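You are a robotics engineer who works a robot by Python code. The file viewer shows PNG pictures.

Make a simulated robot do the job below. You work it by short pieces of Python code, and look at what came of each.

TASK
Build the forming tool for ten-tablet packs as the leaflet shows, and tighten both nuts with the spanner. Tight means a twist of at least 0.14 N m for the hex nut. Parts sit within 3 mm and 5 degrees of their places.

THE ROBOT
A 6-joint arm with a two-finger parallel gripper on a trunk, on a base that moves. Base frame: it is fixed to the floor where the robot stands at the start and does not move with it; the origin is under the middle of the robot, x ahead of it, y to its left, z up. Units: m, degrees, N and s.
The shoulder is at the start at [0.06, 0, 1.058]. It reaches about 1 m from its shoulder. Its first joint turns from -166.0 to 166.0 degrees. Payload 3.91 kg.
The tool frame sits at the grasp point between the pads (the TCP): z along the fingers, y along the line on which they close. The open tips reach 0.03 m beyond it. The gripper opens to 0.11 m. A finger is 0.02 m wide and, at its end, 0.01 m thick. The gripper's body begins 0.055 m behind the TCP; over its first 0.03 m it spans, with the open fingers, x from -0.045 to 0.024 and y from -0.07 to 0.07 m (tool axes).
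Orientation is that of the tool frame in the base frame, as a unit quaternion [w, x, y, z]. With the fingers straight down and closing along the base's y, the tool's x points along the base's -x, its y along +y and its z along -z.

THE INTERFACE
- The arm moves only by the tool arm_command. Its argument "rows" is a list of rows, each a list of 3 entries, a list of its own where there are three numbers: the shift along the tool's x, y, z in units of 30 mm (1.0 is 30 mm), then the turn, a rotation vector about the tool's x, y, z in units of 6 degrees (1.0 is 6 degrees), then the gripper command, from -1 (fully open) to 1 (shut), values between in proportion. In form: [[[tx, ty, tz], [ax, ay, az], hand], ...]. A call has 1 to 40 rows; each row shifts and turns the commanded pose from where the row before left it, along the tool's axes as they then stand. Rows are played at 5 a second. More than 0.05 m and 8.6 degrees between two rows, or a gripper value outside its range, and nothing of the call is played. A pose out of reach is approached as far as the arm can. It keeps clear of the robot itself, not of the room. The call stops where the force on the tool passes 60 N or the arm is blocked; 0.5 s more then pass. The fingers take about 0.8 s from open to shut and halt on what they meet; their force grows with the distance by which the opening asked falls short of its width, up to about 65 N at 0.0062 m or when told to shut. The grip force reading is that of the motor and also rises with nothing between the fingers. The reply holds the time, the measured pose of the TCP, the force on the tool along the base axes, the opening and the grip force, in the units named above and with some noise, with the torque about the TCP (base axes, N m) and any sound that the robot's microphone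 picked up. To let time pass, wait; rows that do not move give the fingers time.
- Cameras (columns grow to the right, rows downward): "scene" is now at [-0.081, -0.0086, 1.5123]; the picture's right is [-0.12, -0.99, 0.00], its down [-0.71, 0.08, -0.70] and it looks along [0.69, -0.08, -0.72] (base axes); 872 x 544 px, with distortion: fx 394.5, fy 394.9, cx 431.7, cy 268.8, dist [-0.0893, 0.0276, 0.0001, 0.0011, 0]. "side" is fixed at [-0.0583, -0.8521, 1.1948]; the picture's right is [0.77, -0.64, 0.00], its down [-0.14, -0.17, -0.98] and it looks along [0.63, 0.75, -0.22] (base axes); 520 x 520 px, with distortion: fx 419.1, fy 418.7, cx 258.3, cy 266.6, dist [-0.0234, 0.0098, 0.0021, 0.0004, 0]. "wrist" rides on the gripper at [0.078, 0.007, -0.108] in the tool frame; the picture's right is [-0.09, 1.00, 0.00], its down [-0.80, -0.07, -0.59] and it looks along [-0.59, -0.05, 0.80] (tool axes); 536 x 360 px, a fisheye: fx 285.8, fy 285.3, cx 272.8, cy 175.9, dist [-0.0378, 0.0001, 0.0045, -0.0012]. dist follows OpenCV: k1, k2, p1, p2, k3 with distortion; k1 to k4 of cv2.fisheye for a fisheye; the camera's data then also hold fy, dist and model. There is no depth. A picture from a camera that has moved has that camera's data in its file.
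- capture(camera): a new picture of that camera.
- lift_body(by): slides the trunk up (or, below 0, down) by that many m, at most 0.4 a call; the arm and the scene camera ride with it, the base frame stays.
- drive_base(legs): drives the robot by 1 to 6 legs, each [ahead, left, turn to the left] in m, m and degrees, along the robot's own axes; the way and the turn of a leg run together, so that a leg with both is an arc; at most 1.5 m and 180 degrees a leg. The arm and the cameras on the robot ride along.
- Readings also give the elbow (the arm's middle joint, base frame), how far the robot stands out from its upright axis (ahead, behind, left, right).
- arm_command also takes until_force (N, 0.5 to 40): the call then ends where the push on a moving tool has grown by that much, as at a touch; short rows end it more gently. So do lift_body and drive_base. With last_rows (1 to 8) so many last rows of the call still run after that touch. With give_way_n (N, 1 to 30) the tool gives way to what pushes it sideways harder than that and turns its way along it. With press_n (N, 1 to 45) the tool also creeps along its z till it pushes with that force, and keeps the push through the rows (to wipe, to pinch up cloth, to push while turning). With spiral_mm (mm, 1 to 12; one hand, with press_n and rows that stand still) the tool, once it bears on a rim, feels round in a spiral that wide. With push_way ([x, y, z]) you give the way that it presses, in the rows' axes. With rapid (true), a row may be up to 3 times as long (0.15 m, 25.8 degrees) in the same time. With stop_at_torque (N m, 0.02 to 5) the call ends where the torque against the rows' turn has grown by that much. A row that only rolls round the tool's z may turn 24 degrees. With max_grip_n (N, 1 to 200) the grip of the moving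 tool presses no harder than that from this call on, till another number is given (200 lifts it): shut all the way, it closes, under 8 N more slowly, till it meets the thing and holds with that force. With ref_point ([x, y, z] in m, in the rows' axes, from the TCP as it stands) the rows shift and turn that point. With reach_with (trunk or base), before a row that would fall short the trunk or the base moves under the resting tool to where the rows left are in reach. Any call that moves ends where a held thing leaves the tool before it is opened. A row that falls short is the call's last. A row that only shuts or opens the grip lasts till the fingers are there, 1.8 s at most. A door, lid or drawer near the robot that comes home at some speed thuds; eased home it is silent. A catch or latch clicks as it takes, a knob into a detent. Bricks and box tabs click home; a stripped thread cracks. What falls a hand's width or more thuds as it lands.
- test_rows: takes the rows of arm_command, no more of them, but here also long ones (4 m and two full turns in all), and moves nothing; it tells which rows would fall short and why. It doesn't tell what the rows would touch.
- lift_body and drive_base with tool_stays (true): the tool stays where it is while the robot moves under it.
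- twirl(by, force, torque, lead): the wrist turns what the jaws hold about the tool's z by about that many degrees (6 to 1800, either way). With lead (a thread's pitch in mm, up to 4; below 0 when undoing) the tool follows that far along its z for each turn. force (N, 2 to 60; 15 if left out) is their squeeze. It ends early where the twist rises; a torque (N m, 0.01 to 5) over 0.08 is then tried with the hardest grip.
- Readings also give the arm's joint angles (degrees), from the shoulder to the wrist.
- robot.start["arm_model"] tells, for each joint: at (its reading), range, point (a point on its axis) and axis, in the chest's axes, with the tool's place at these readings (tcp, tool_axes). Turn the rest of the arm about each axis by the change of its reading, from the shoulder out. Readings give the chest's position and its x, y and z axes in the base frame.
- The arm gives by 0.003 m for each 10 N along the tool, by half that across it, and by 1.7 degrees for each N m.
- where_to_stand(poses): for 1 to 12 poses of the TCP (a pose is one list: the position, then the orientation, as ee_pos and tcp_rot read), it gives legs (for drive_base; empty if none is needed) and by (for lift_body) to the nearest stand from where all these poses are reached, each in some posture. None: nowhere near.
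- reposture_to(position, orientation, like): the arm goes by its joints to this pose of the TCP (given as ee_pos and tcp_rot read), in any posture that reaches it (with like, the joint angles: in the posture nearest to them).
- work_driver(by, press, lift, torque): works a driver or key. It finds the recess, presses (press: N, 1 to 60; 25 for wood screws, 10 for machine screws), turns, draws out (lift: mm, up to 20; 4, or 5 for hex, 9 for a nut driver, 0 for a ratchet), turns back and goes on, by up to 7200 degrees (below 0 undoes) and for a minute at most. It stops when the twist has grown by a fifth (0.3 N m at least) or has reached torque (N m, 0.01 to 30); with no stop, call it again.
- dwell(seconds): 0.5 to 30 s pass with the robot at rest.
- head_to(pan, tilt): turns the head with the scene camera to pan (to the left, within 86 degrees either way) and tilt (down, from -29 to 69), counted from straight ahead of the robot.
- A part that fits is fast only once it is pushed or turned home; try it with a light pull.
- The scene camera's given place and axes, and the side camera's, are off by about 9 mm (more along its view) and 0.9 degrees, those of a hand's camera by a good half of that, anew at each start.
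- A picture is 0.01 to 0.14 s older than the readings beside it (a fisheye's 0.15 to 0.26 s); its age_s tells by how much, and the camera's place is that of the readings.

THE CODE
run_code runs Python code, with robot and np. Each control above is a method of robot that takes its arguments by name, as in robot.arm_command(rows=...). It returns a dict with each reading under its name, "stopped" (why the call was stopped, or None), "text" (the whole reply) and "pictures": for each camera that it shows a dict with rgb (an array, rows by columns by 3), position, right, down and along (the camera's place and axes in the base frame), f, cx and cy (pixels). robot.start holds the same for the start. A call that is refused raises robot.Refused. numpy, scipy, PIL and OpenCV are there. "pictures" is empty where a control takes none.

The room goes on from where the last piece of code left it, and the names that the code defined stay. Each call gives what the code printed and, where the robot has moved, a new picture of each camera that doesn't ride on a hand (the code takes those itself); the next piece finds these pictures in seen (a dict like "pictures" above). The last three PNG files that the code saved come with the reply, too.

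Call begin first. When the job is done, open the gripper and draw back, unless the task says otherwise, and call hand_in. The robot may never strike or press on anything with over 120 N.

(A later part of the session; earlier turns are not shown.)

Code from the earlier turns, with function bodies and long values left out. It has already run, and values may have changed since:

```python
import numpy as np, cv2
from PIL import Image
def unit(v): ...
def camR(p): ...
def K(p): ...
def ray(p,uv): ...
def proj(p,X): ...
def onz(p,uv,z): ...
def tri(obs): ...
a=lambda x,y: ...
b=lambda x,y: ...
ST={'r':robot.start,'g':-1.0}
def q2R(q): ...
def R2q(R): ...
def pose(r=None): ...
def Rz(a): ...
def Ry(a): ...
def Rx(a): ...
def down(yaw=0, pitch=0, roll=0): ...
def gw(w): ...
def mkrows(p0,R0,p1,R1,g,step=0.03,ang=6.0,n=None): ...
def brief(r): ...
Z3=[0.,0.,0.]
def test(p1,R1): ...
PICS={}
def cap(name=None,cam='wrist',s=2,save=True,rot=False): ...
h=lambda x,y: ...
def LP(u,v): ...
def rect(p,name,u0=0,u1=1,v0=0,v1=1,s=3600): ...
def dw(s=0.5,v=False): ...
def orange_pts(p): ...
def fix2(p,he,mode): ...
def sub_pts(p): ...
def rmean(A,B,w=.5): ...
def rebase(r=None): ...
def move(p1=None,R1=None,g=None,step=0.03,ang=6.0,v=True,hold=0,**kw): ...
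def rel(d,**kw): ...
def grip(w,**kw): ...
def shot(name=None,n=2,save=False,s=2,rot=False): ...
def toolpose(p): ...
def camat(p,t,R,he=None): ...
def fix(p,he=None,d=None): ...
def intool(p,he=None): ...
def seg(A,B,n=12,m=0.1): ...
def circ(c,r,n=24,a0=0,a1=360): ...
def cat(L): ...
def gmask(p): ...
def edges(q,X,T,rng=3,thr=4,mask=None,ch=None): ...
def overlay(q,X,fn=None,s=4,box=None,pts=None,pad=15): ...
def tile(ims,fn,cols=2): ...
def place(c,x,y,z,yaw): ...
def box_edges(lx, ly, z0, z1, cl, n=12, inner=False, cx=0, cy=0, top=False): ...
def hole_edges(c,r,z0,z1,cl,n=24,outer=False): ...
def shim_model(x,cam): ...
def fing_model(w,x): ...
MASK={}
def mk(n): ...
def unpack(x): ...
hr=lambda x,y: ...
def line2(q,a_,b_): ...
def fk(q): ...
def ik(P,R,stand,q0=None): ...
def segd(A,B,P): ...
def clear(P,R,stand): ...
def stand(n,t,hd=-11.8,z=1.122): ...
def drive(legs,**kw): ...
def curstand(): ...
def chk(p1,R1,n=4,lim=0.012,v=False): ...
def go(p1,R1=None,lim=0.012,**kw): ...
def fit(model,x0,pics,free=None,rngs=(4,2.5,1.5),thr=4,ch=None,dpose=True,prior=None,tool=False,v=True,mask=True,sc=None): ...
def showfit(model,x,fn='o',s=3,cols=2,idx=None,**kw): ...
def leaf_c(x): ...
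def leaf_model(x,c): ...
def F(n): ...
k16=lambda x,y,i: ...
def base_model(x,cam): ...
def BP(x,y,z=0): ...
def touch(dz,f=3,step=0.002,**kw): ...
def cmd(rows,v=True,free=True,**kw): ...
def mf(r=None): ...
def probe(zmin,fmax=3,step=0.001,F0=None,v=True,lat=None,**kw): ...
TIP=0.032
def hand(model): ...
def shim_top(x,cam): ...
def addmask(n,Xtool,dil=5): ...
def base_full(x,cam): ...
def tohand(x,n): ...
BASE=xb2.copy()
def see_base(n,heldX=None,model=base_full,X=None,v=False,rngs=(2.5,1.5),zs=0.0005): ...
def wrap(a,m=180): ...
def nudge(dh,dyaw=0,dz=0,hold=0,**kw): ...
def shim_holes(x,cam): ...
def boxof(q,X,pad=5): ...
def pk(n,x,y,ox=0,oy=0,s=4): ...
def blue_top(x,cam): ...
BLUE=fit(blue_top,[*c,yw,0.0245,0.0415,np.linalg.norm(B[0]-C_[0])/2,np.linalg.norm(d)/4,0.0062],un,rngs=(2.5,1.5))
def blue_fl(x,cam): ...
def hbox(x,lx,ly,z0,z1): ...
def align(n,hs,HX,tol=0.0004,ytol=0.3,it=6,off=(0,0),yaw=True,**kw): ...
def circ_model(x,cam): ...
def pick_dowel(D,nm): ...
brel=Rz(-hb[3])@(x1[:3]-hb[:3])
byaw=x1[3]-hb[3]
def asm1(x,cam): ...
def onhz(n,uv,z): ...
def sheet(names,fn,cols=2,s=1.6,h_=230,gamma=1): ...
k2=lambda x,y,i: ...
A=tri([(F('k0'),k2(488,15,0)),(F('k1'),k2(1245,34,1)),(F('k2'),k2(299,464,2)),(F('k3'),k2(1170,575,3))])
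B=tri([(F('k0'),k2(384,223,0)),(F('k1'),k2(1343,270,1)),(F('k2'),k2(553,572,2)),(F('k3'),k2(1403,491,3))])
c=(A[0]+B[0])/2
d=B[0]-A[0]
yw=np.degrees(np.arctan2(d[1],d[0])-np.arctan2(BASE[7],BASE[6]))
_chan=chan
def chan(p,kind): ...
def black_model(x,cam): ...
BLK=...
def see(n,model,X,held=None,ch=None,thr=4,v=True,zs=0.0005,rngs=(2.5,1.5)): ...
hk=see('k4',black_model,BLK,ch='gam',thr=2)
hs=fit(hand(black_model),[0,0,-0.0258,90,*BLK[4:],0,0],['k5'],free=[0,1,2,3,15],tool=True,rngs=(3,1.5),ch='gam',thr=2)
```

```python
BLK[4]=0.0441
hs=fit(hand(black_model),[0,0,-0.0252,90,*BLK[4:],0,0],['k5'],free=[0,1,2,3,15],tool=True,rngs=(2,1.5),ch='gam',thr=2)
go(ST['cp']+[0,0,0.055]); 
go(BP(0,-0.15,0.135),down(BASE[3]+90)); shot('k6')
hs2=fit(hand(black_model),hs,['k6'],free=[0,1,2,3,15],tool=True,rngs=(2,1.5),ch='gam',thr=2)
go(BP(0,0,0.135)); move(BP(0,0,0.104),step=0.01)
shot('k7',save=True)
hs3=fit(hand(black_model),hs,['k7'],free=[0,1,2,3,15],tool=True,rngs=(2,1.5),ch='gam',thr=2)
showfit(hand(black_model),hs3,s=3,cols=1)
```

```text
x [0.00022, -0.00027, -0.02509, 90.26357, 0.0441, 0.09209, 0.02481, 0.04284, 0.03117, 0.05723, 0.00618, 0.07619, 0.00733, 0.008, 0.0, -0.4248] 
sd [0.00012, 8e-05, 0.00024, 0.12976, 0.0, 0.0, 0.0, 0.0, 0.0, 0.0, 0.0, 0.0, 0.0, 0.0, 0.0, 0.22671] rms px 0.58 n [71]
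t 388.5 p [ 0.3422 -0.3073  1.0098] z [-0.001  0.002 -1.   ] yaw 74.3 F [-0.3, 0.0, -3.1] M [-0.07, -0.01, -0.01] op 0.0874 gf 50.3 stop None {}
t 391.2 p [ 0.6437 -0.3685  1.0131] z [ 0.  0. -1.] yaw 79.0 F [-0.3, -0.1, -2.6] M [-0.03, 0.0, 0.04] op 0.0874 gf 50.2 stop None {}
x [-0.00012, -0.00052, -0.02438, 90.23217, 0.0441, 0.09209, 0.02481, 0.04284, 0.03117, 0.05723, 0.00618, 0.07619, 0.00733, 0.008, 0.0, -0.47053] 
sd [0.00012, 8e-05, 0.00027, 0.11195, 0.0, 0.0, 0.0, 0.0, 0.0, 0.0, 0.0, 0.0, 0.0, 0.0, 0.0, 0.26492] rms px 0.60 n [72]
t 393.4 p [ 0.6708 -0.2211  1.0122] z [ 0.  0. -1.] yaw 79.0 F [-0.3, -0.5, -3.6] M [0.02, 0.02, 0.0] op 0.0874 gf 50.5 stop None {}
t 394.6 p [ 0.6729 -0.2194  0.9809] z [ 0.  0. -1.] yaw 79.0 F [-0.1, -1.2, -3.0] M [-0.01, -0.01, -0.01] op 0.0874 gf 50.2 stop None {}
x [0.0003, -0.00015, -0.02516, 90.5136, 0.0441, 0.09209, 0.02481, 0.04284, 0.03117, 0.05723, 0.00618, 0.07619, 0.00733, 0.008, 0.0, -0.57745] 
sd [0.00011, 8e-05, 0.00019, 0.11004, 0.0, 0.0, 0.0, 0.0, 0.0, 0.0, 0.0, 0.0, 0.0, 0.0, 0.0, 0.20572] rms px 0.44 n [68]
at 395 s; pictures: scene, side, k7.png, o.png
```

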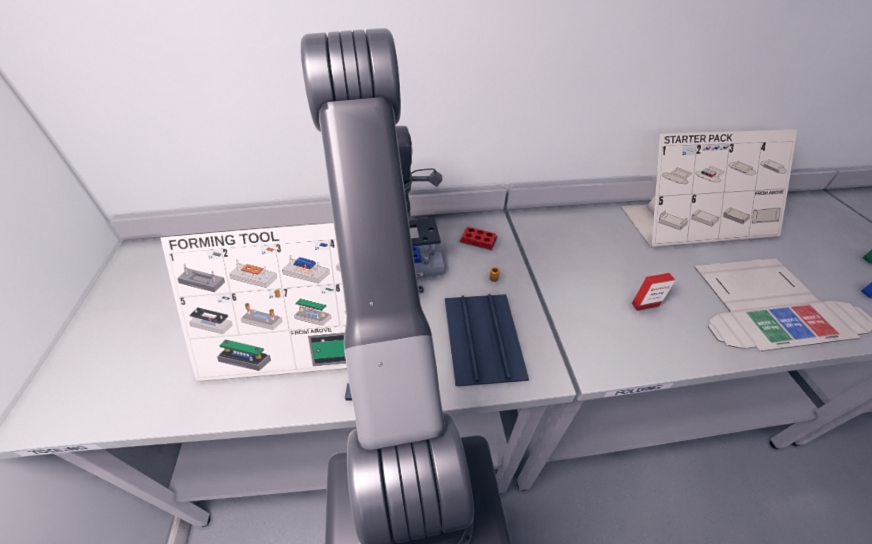

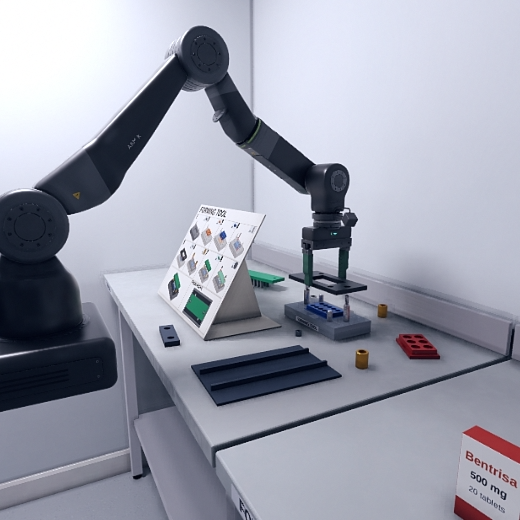

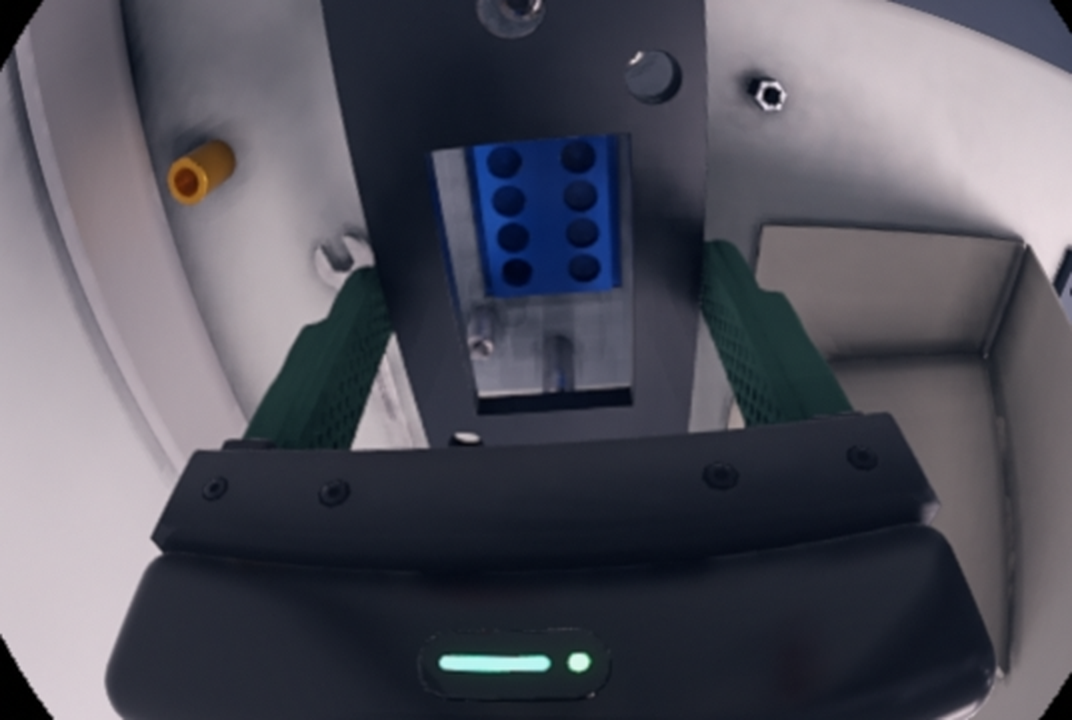

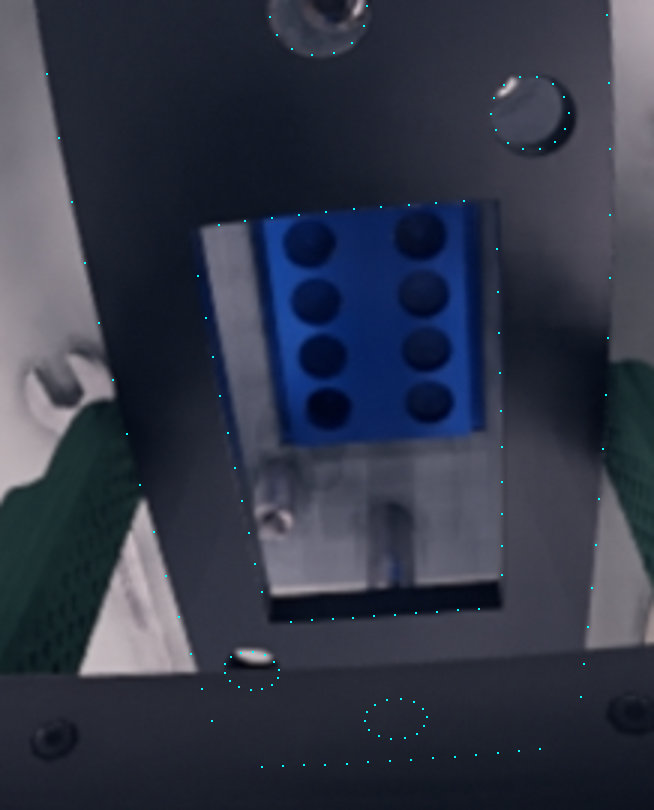

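```python
hs=hs3.copy(); hs[:4]=[0.0002,0,-0.0251,90.1]
def asm_blue(x,cam):
    bl=place(cat([circ((i*BLUE[6],j*BLUE[7],0),BLUE[8],12) for i in(-1,1) for j in range(-2,3)]+[box_edges(BLUE[4],BLUE[5],0,0,np.zeros(3))]),*brel,byaw)
    return place(bl,*x[:4])
def winmask(n):
    m=np.ones((360,536),np.uint8)
    for z in(0,-0.0095):
        mm=np.zeros((360,536),np.uint8); uv=proj(intool(PICS[n]),hbox(hs,BLK[6],BLK[7],z,z)); cv2.fillConvexPoly(mm,cv2.convexHull(uv.round().astype(np.int32)),1); m&=mm
    MASK[n]=1-cv2.erode(m,np.ones((5,5),np.uint8))
def see_win(n):
    shot(n); winmask(n); h0=tohand(BASE,n)
    hb=fit(hand(asm_blue),h0,[n],free=[0,1,2,3],tool=True,rngs=(2.5,1.5),prior={2:(h0[2],0.0004),0:(h0[0],0.001),1:(h0[1],0.001),3:(h0[3],0.3)},v=False,ch='B',thr=2.5)
    e=hb[:2]-hs[:2]; ey=wrap(hb[3]-hs[3]); print('e',(e*1000).round(2),'ey %.2f'%ey,'dz %.4f'%hb[2],'pred',((h0[:2]-hs[:2])*1000).round(2),round(wrap(h0[3]-hs[3]),2),mf().round(1),'n',int(fit.E[0][2].sum()))
    return e,ey,hb
e,ey,hb=see_win('k8'); nudge(e*0.8,ey*0.8,-0.008,step=0.004)
dw(1);F0=mf();print(F0)
o=probe(0.9605,3,step=0.004,F0=F0,lat=4)
e,ey,hb=see_win('k8'); showfit(hand(asm_blue),hb,s=4,cols=1,pad=60)
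p=robot.capture(camera='side')['pictures']['side']
Image.fromarray(p['rgb']).crop((275,250,385,350)).resize((990,900),Image.LANCZOS).save('side.png')
```

```text
e [-1.17  0.42] ey -0.17 dz -0.1036 pred [-0.7   0.69] -0.17 [-0.2  0.  -2.9] n 123
[-0.25 -0.04 -2.91]
cz 0.9695 [0.6722, -0.2204, 0.9704] [ 0.  -0.3  0. ] [-0.02, -0.02, -0.02] 0.0874  
cz 0.9655 [0.6723, -0.2218, 0.9662] [ 0.  -0.  -0.3] [-0.02, 0.02, 0.0] 0.0874  
cz 0.9615 [0.6715, -0.2226, 0.9612] [ 0.3 -0.3  0.1] [0.01, 0.02, 0.0] 0.0874  
cz 0.9605 [0.6719, -0.2213, 0.9596] [ 0.6 -0.4 -0.3] [0.03, 0.01, -0.01] 0.0874  
e [0.68 0.29] ey -0.21 dz -0.0823 pred [ 0.06 -0.05] -0.1 [-0.3  0.1 -3.1] n 127
at 402 s; pictures: scene, side, o.png, side.png
```

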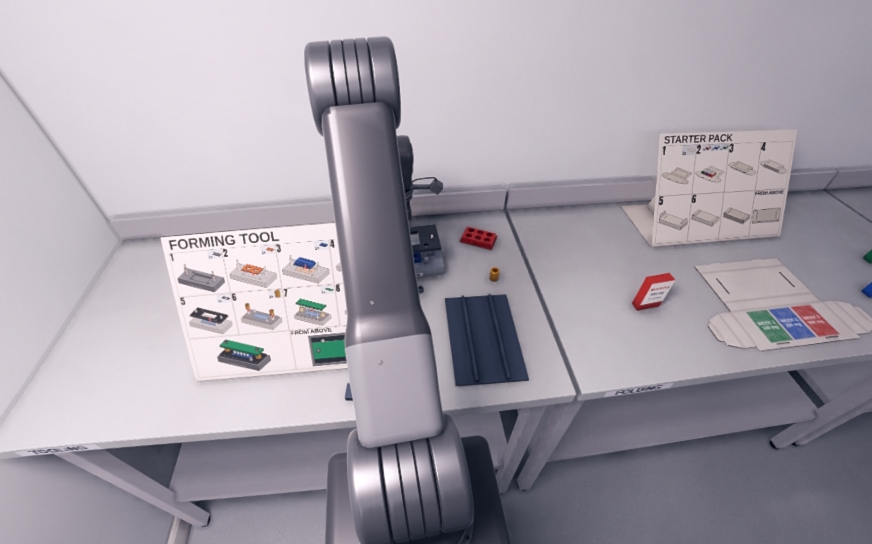

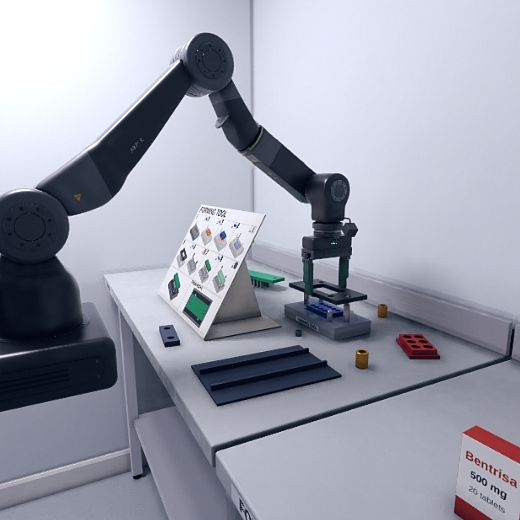

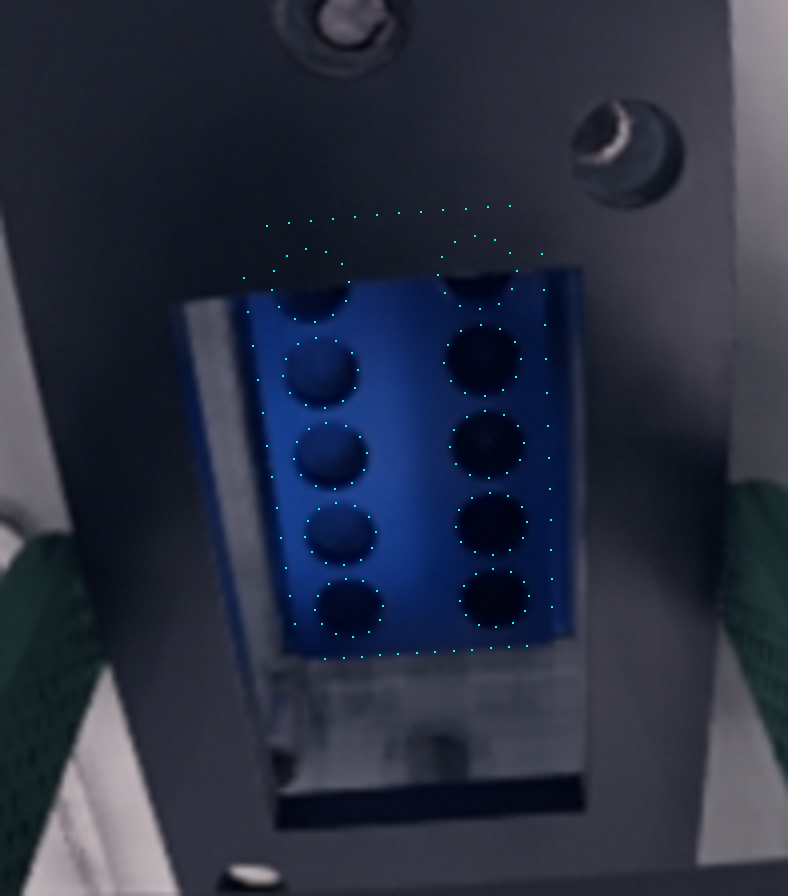

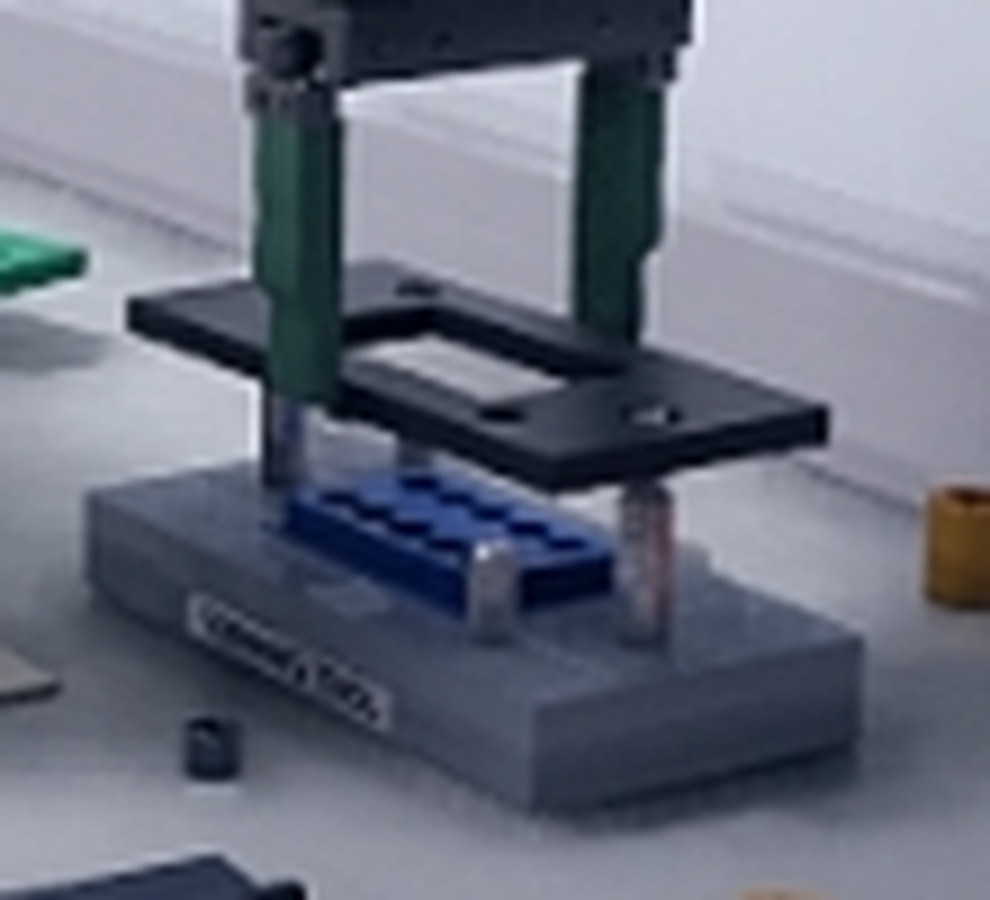

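```python
def insert(zmin,F0,fmax=4,step=0.002,gain=0.00008,ygain=1.0,lat=8):
    while ST['cp'][2]>zmin+1e-5:
        f=mf()-F0; d=np.where(np.abs(f)>0.8,f,0)*gain; d[2]=-min(step,ST['cp'][2]-zmin); mz=ST['r']['moment'][2]
        dy=np.clip(mz*ygain,-0.2,0.2) if abs(mz)>0.06 else 0
        r=move(ST['cp']+d,Rz(dy)@ST['cR'],hold=3,v=False,free=False); f=mf()-F0
        print('cz %.4f'%ST['cp'][2],r['ee_pos'],f.round(1),r['moment'],r['opening'],r['stopped'] or '',[l for l in r['text'].split('\n') if 'sound' in l or 'heard' in l] or '')
        if f[2]>fmax or r['stopped'] or np.linalg.norm(f[:2])>lat: break
nudge((0.0003,0.0004),-0.25,-0.002,hold=3)
e,ey,hb=see_win('k8')
insert(0.905,F0)
e,ey,hb=see_win('k8'); showfit(hand(asm_blue),hb,s=4,cols=1,pad=60)
```

```text
e [ 0.43 -0.72] ey 0.24 dz -0.0805 pred [ 0.2 -1.1] 0.4 [-0.2 -0.2 -3. ] n 127
cz 0.9565 [0.6712, -0.2198, 0.9565] [ 0.   0.3 -0.3] [-0.04, -0.01, -0.05] 0.0874  
cz 0.9545 [0.671, -0.2214, 0.9542] [ 0.4 -0.2 -0. ] [-0.04, 0.0, -0.01] 0.0874  
cz 0.9525 [0.6712, -0.2206, 0.9531] [ 0.4 -0.1 -0.1] [0.01, -0.03, -0.01] 0.0874  
cz 0.9505 [0.6713, -0.2204, 0.9514] [ 0.3 -0.3  0.3] [0.01, 0.01, 0.03] 0.0874  
cz 0.9485 [0.6723, -0.2209, 0.9485] [ 0.5 -0.3 -0.1] [-0.01, 0.0, 0.05] 0.0874  
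cz 0.9465 [0.6706, -0.22, 0.9453] [ 0.7 -0.4 -0. ] [-0.01, -0.02, 0.04] 0.0874  
cz 0.9445 [0.6727, -0.2211, 0.9436] [ 2.6 -0.6  0.4] [-0.03, -0.06, 0.04] 0.0874  
cz 0.9425 [0.671, -0.2192, 0.9413] [ 1.3 -0.4 -0.3] [0.0, -0.03, 0.07] 0.0874  
cz 0.9405 [0.6722, -0.2197, 0.9393] [ 0.4  0.1 -0.3] [0.02, -0.02, 0.03] 0.0874  
cz 0.9385 [0.6714, -0.2213, 0.9386] [ 2.1 -1.2  0.3] [-0.03, -0.06, 0.06] 0.0874  
cz 0.9365 [0.671, -0.2208, 0.9373] [ 0.9 -0.8  0.2] [-0.01, -0.02, 0.08] 0.0874  
cz 0.9345 [0.6706, -0.2213, 0.934] [ 0.4  0.4 -0.1] [-0.03, -0.04, 0.03] 0.0874  
cz 0.9325 [0.6712, -0.2214, 0.9316] [ 0.6 -0.1 -0.5] [0.01, -0.01, -0.01] 0.0874  
cz 0.9305 [0.672, -0.2226, 0.9291] [ 0.9 -0.  -0.3] [0.0, -0.04, 0.01] 0.0874  
cz 0.9285 [0.6716, -0.2208, 0.9296] [ 0.5 -0.1 -0. ] [0.04, 0.02, 0.02] 0.0874  
cz 0.9265 [0.6715, -0.2208, 0.9265] [ 0.6  0.1 -0.2] [-0.01, 0.01, 0.0] 0.0874  
cz 0.9245 [0.6727, -0.2203, 0.9246] [ 0.3  0.  -0.2] [-0.01, -0.03, 0.01] 0.0874  
cz 0.9225 [0.6719, -0.2194, 0.9235] [ 0.4 -0.1  0.1] [0.03, 0.01, 0.0] 0.0874  
cz 0.9205 [0.672, -0.2201, 0.9194] [ 0.4 -0.5 -0.4] [-0.01, -0.03, -0.02] 0.0874  
cz 0.9185 [0.6716, -0.2201, 0.9175] [ 0.2 -0.8 -0.1] [-0.01, -0.01, -0.01] 0.0874  
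cz 0.9165 [0.6718, -0.2207, 0.916] [ 0.3 -0.5  0. ] [-0.02, 0.04, -0.04] 0.0874  
cz 0.9145 [0.6706, -0.2193, 0.9149] [ 0.4 -0.4 -0.1] [-0.03, 0.02, 0.03] 0.0874  
cz 0.9125 [0.6729, -0.222, 0.9124] [-0.2 -0.7  2.3] [0.3, 0.09, 0.06] 0.0874  
cz 0.9105 [0.6727, -0.2223, 0.9125] [-0.1  1.6  7.4] [-0.18, 0.2, 0.03] 0.0874  
e [-0.01  0.18] ey 0.36 dz -0.0344 pred [0.36 0.6 ] 0.39 [-0.3  0.6  4.8] n 113
at 425 s; pictures: scene, side, o.png
```

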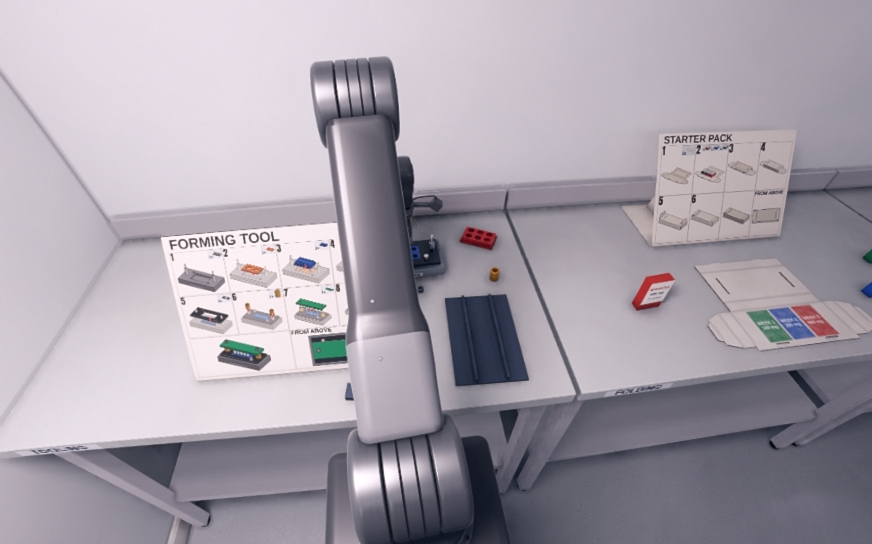

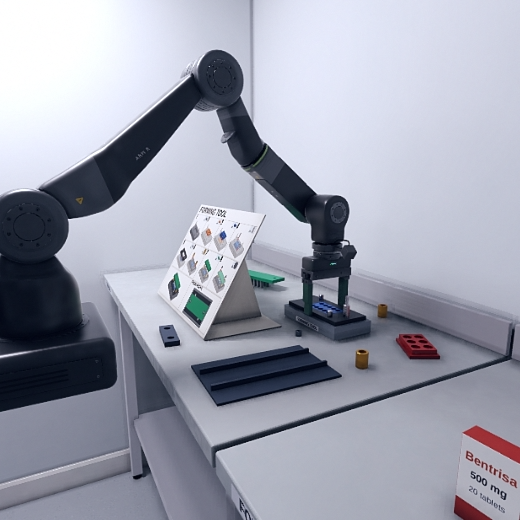

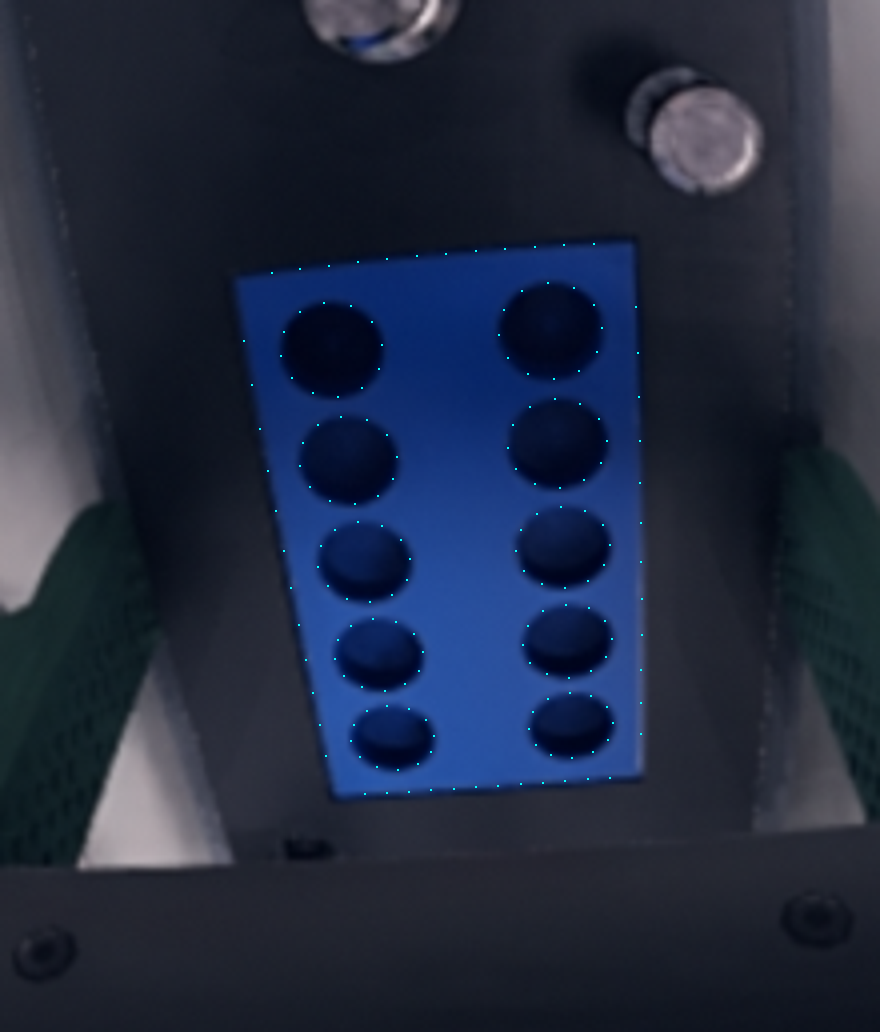

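```python
move(ST['cp']+[0,0,0.0015],hold=2,free=False); print(mf())
cmd([[Z3,Z3,gw(0.10)]]*4,max_grip_n=200)
move(ST['cp']+[0,0,0.03],step=0.008); move(BP(0,-0.01,0.115),g=gw(0.11)); shot('q0')
go(BP(0,0,0.115),down(BASE[3]+45)); shot('q1')
go(BP(0,0,0.115),down(BASE[3])); shot('q2')
go([0.55,-0.425,0.99]); go([0.55,-0.425,0.945]); shot('h0')
go([0.55,-0.425,0.945],down(35)); shot('h1')
go([0.55,-0.425,0.945],down(80)); shot('h2')
sheet(['q0','q1','q2','h0','h1','h2'],'sp')
```

```text
t 426.0 p [ 0.6725 -0.2224  0.9124] z [ 0.  0. -1.] yaw 78.7 F [0.5, -0.2, 1.7] M [-0.18, 0.16, 0.06] op 0.0874 gf 51.1 stop None {}
[-0.47 -0.12  2.57]
t 427.7 p [ 0.6724 -0.222   0.9126] z [-0.003  0.    -1.   ] yaw 78.7 F [0.4, 0.4, 0.1] M [0.01, 0.03, 0.03] op 0.1005 gf 0.0 stop None {}
t 428.9 p [ 0.6709 -0.2214  0.9415] z [ 0.  0. -1.] yaw 78.7 F [0.1, -0.3, -0.1] M [0.04, 0.02, 0.0] op 0.1005 gf 0.1 stop None {}
t 429.9 p [ 0.669  -0.23    0.9938] z [-0.003  0.    -1.   ] yaw 78.7 F [-0.5, -0.5, 0.1] M [0.01, 0.02, -0.02] op 0.1098 gf 0.0 stop None {}
t 432.4 p [ 0.6733 -0.2205  0.9924] z [-0.007 -0.004 -1.   ] yaw 34.3 F [0.0, -0.2, -0.5] M [0.01, 0.03, -0.01] op 0.1098 gf 0.1 stop None {}
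t 434.9 p [ 0.6715 -0.2206  0.9918] z [-0.002  0.002 -1.   ] yaw -11.0 F [0.1, 0.0, 0.7] M [0.0, -0.01, 0.0] op 0.1098 gf 0.2 stop None {}
t 437.5 p [ 0.5509 -0.4263  0.9912] z [-0.004 -0.002 -1.   ] yaw -10.9 F [0.6, 0.4, -0.2] M [0.02, 0.0, 0.01] op 0.1098 gf 0.0 stop None {}
t 438.3 p [ 0.5495 -0.425   0.9445] z [-0.004 -0.002 -1.   ] yaw -10.9 F [0.1, 0.4, 0.1] M [0.0, -0.01, -0.01] op 0.1098 gf 0.1 stop None {}
t 440.8 p [ 0.5497 -0.4251  0.9435] z [ 0.     0.006 -1.   ] yaw 35.0 F [0.4, 0.3, 0.5] M [0.01, 0.03, -0.02] op 0.1098 gf 0.1 stop None {}
t 443.2 p [ 0.5496 -0.4244  0.9455] z [ 0.004  0.001 -1.   ] yaw 80.0 F [-0.5, -0.3, -0.4] M [-0.01, -0.01, -0.01] op 0.1098 gf 0.1 stop None {}
at 444 s; pictures: scene, side, sp.png
```

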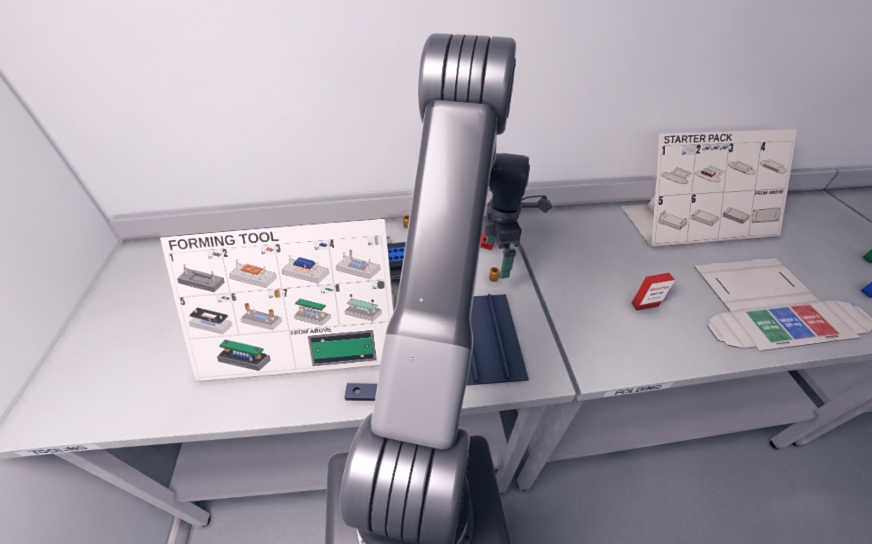

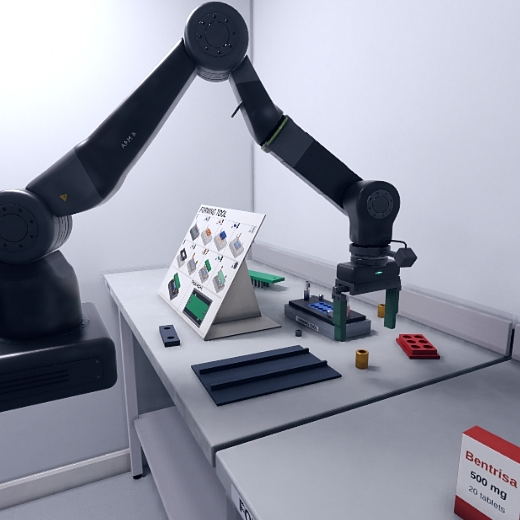

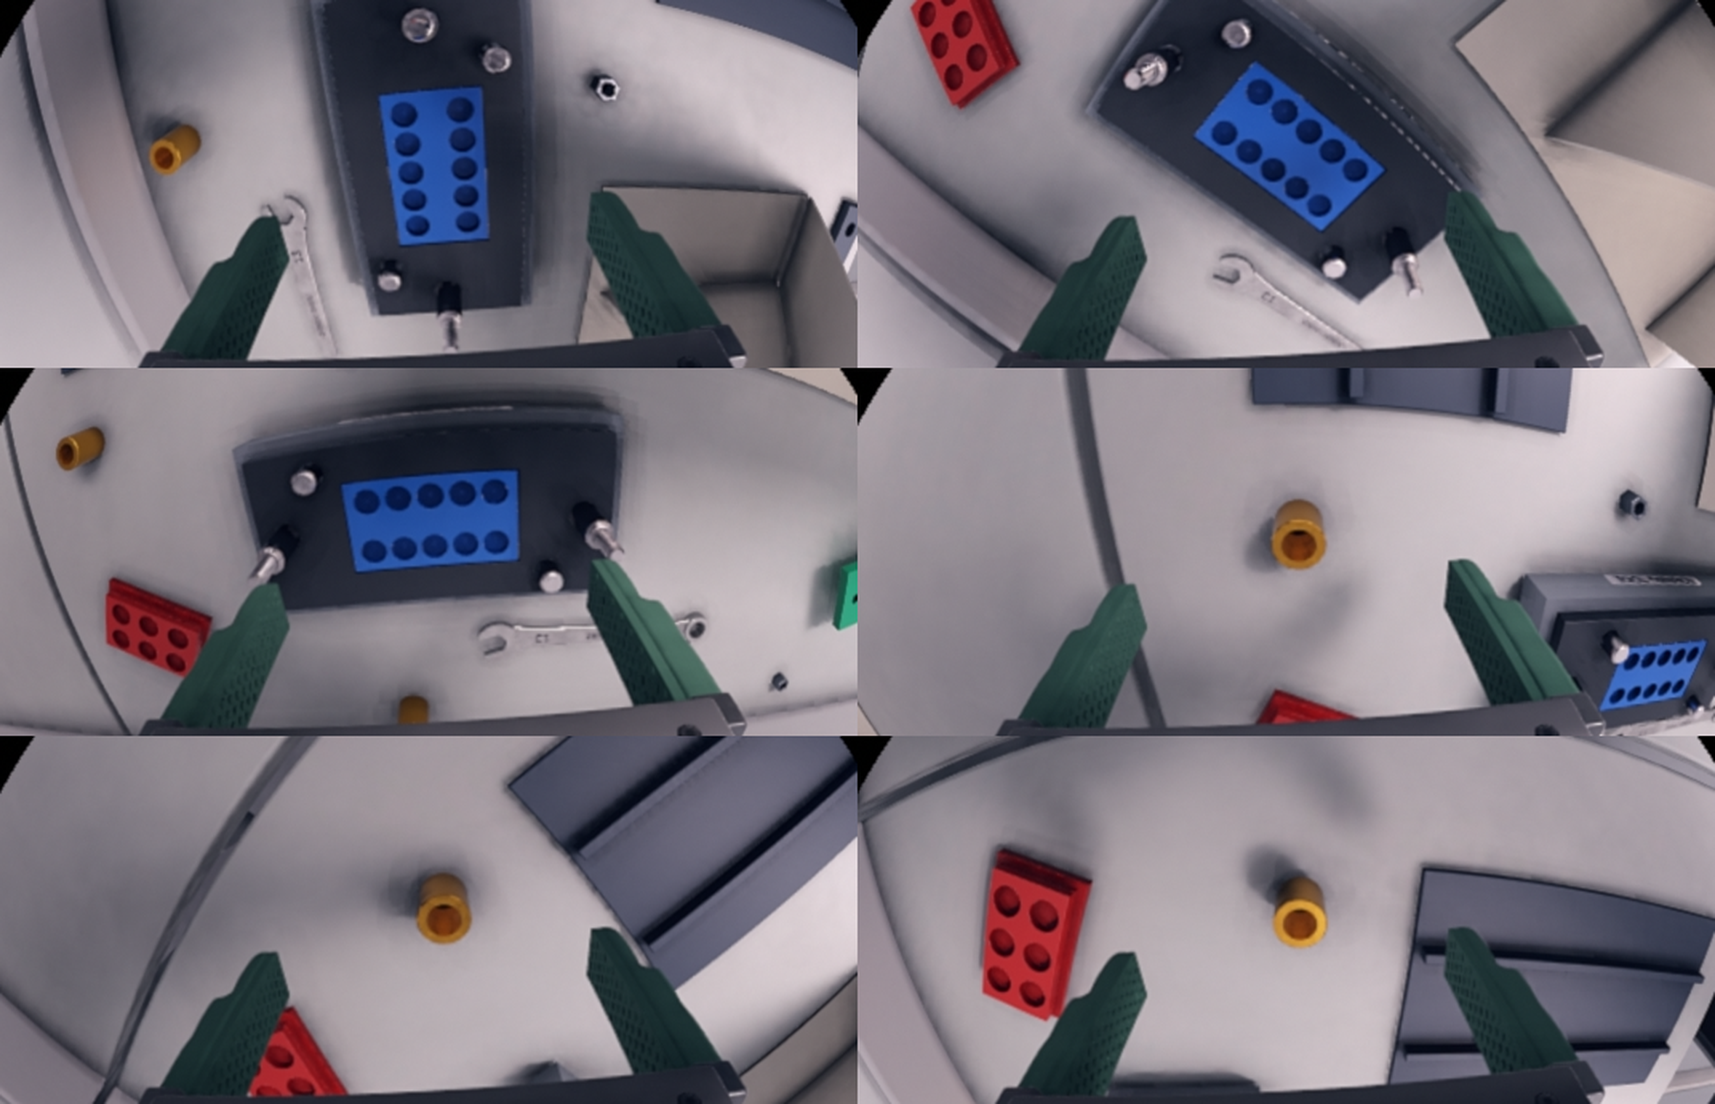

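```python
A=tri([(F('h0'),k2(1298,542,3)),(F('h1'),k2(444,917,4)),(F('h2'),k2(1300,923,5)),(F('q2'),k2(67,455,2))]); print(A)
def bush_model(x,cam):
    a0=np.degrees(np.arctan2(cam[1]-x[1],cam[0]-x[0]))
    return cat([circ(x[:3],x[4],16,a0+90,a0+270),circ(x[:3],x[5],20),circ([x[0],x[1],x[2]-x[6]],x[4],10,a0-70,a0+70)])
BU=fit(bush_model,[*A[0],0,0.0115,0.007,0.03],['h0','h1','h2','q2','c1','c5','c8','c9'],free=[0,1,2,4,5,6],rngs=(2.5,1.5))
showfit(bush_model,BU,'o',s=5,cols=4,idx=[0,1,2,5])
def stack_fit(x,cam):
    bl=place(cat([circ((i*BLUE[6],j*BLUE[7],0),BLUE[8],12) for i in(-1,1) for j in range(-2,3)]+[box_edges(BLUE[4],BLUE[5],0,0,np.zeros(3))]),*x[:4])
    cl=Rz(-BASE[3])@(cam-BASE[:3])
    return place(cat([bl,box_edges(BASE[9],BASE[10],0,0,cl,n=16),circ((x[4],x[5],x[6]),x[7],12),circ((-x[4],-x[5],x[6]),x[7],12)]),*BASE[:4])
xq=fit(stack_fit,[*brel,byaw,0,0.076,0.06,0.0035],['q0','q1','q2'],free=[0,1,2,3],rngs=(2,1.2))
showfit(stack_fit,xq,'o2',s=3,cols=2)
```

```text
(array([ 0.5474, -0.4218,  0.8769]), [array([-0.4,  1.2]), array([0.2, 1. ]), array([ 0. , -0.9]), array([ 0.2, -1.1])])
x [0.54734, -0.42193, 0.87869, 0.0, 0.01114, 0.00715, 0.03034] 
sd [0.00026, 0.00024, 0.00057, 0.0, 6e-05, 4e-05, 0.00029] rms px 0.25 n [46, 46, 45, 41, 19, 46, 43, 46]
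x [-0.00054, -0.00057, 0.0112, -0.1284, 0.0, 0.076, 0.06, 0.0035] 
sd [9e-05, 0.0001, 0.0002, 0.07751, 0.0, 0.0, 0.0, 0.0] rms px 0.35 n [210, 225, 220]
at 444 s; pictures: o.png, o2.png
```

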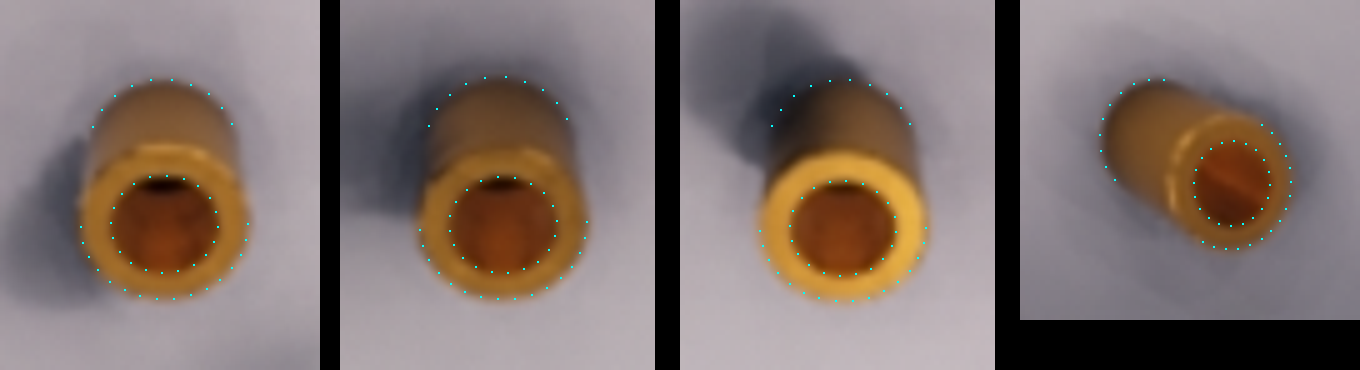

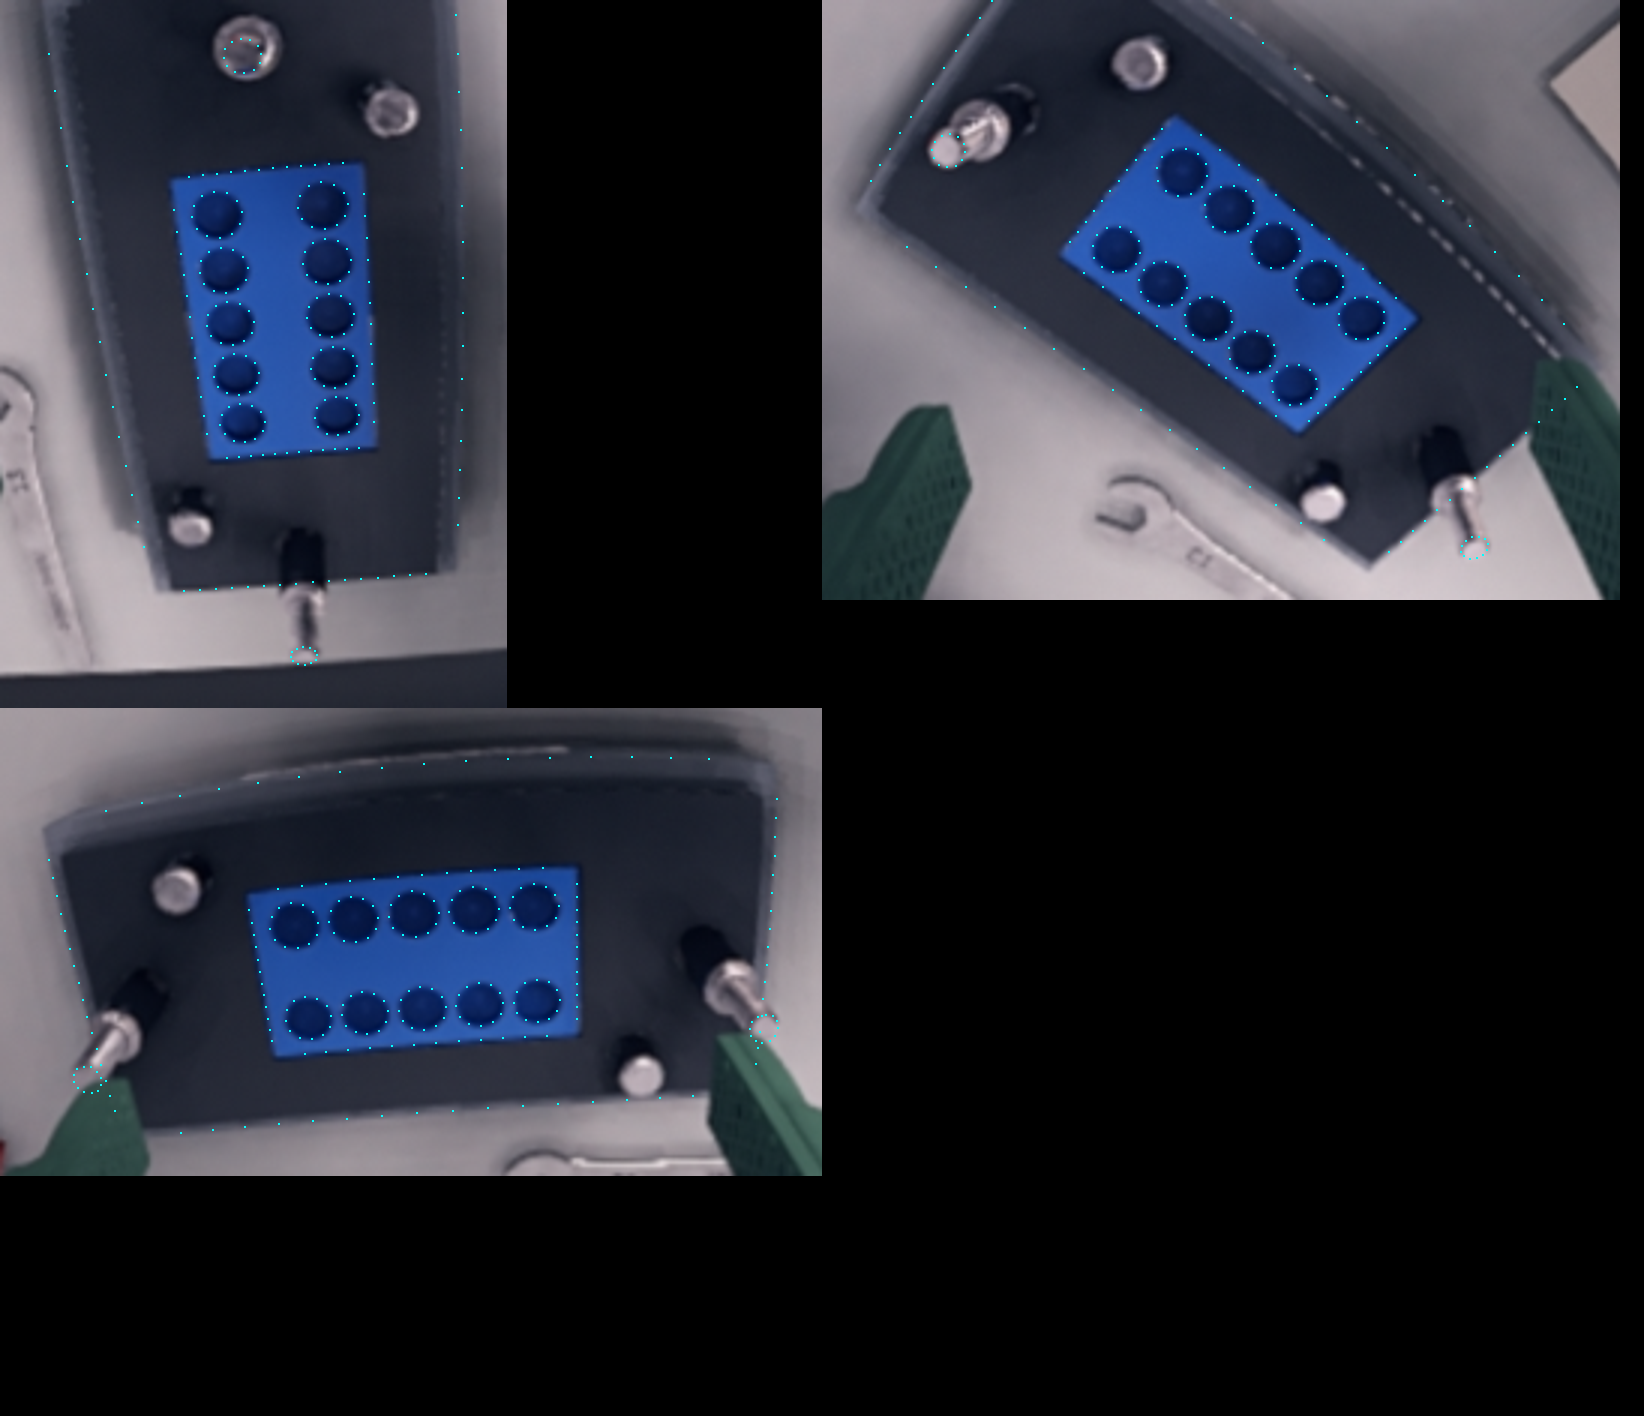

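```python
brel=np.array([-0.0004,-0.0005,0.0109]); byaw=-0.13
def bush_top(x,cam): return cat([circ(x[:3],x[5],24)])
def pick_bush(B,yaw,nm):
    go([B[0],B[1],0.945],down(yaw),g=gw(0.04),hold=2)
    go([B[0],B[1],0.918],step=0.01)
    hb_=see(nm+'a',bush_model,np.r_[B[:3],yaw,B[4:]])
    nudge(hb_[:2]*0.7,0,B[2]+TIP-0.014-ST['cp'][2],step=0.005,hold=2); brief(ST['r']); print(mf()); z0=(ST['r']['ee_pos'][2]+ST['cp'][2])/2
    cmd([[Z3,Z3,1.0]]*6,max_grip_n=30); print(mf())
    move(ST['cp']+[0,0,0.01],step=0.004); move(ST['cp']+[0,0,0.04])
    shot(nm+'b'); MASK[nm+'b']=np.zeros((360,536),np.uint8)
    x=fit(hand(bush_top),[0,0,B[2]-z0,0,*B[4:],0,0],[nm+'b'],free=[0,1],tool=True,rngs=(2.5,1.5)); print(mf())
    return x
hs=pick_bush(BU,BASE[3],'i')
showfit(hand(bush_model),hs,s=8,cols=1)
def stack_model(x,cam):
    bl=place(cat([circ((i*BLUE[6],j*BLUE[7],0),BLUE[8],12) for i in(-1,1) for j in range(-2,3)]+[box_edges(BLUE[4],BLUE[5],0,0,np.zeros(3))]),*brel,byaw)
    return place(bl,*x[:4])
HX=hbox(hs,0.0115,0.0115,-0.031,0)
go([0.56,-0.40,1.01]); go(BP(0,-0.076,0.135)); move(BP(0,-0.076,0.113),step=0.008)
hb=align('i1',hs,HX,off=(0,-0.076),yaw=False,model=stack_model,it=2,tol=0.0005)
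Image.fromarray(PICS['i1']['rgb']).crop((170,60,450,220)).resize((1400,800),Image.BICUBIC).save('o2.png')
```

```text
t 447.3 p [ 0.5489 -0.4233  0.9447] z [ 0.  0. -1.] yaw -10.9 F [-0.4, 0.2, -0.7] M [-0.01, -0.01, 0.03] op 0.0407 gf 0.0 stop None {}
t 448.3 p [ 0.5476 -0.4232  0.9177] z [ 0.     0.002 -1.   ] yaw -10.9 F [0.0, 0.2, 0.7] M [-0.01, -0.01, 0.0] op 0.0407 gf 0.0 stop None {}
x [-0.00069, 0.00109, -0.03874, -0.12457, 0.01114, 0.00715, 0.03034, -0.02701, -0.00891] 
sd [0.0003, 8e-05, 0.00058, 0.4, 0.0, 0.0, 0.0, 0.0, 0.0] rms px 0.18 n [46]
t 450.2 p [ 0.5457 -0.4216  0.8964] z [ 0.  0. -1.] yaw -10.9 F [0.1, -0.5, -0.4] M [-0.01, -0.01, 0.0] op 0.0407 gf 0.0 stop None {}
[ 0.16  0.36 -0.3 ]
t 453.0 p [ 0.5457 -0.4214  0.8961] z [-0.    -0.002 -1.   ] yaw -10.8 F [0.4, 0.8, 1.6] M [0.01, -0.04, -0.02] op 0.0217 gf 25.1 stop None {}
[0.21 0.2  0.09]
t 454.0 p [ 0.5457 -0.4216  0.9072] z [-0.    -0.002 -1.   ] yaw -10.8 F [0.4, -0.6, -0.8] M [0.0, -0.04, 0.0] op 0.0217 gf 25.1 stop None {}
t 454.8 p [ 0.5466 -0.4227  0.9467] z [-0.    -0.002 -1.   ] yaw -10.8 F [0.8, -0.5, -1.1] M [0.03, -0.03, 0.01] op 0.0217 gf 25.3 stop None {}
x [0.0008, -0.00011, -0.01784, 0.0, 0.01114, 0.00715, 0.03034, 0.0, 0.0] 
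sd [0.00011, 0.0001, 0.0, 0.0, 0.0, 0.0, 0.0, 0.0, 0.0] rms px 0.10 n [24]
[-0.03 -0.12 -1.07]
t 456.4 p [ 0.561  -0.4006  1.0093] z [-0.    -0.004 -1.   ] yaw -10.8 F [-0.1, 0.9, -1.0] M [-0.02, -0.03, 0.0] op 0.0217 gf 25.1 stop None {}
t 457.8 p [ 0.6558 -0.2958  1.0119] z [-0.002 -0.004 -1.   ] yaw -10.8 F [-0.8, 0.1, -0.5] M [0.02, 0.01, -0.02] op 0.0217 gf 25.6 stop None {}
t 458.8 p [ 0.6569 -0.2948  0.9893] z [-0.    -0.004 -1.   ] yaw -10.8 F [-0.1, 0.3, -1.1] M [0.02, -0.02, -0.01] op 0.0217 gf 25.3 stop None {}
e [-0.04  0.15] ey 0.00 dz -0.1113 [ 0.2  0.2 -0.8] [0.6568, -0.2945, 0.9889] n 168
at 459 s; pictures: scene, side, o.png, o2.png
```

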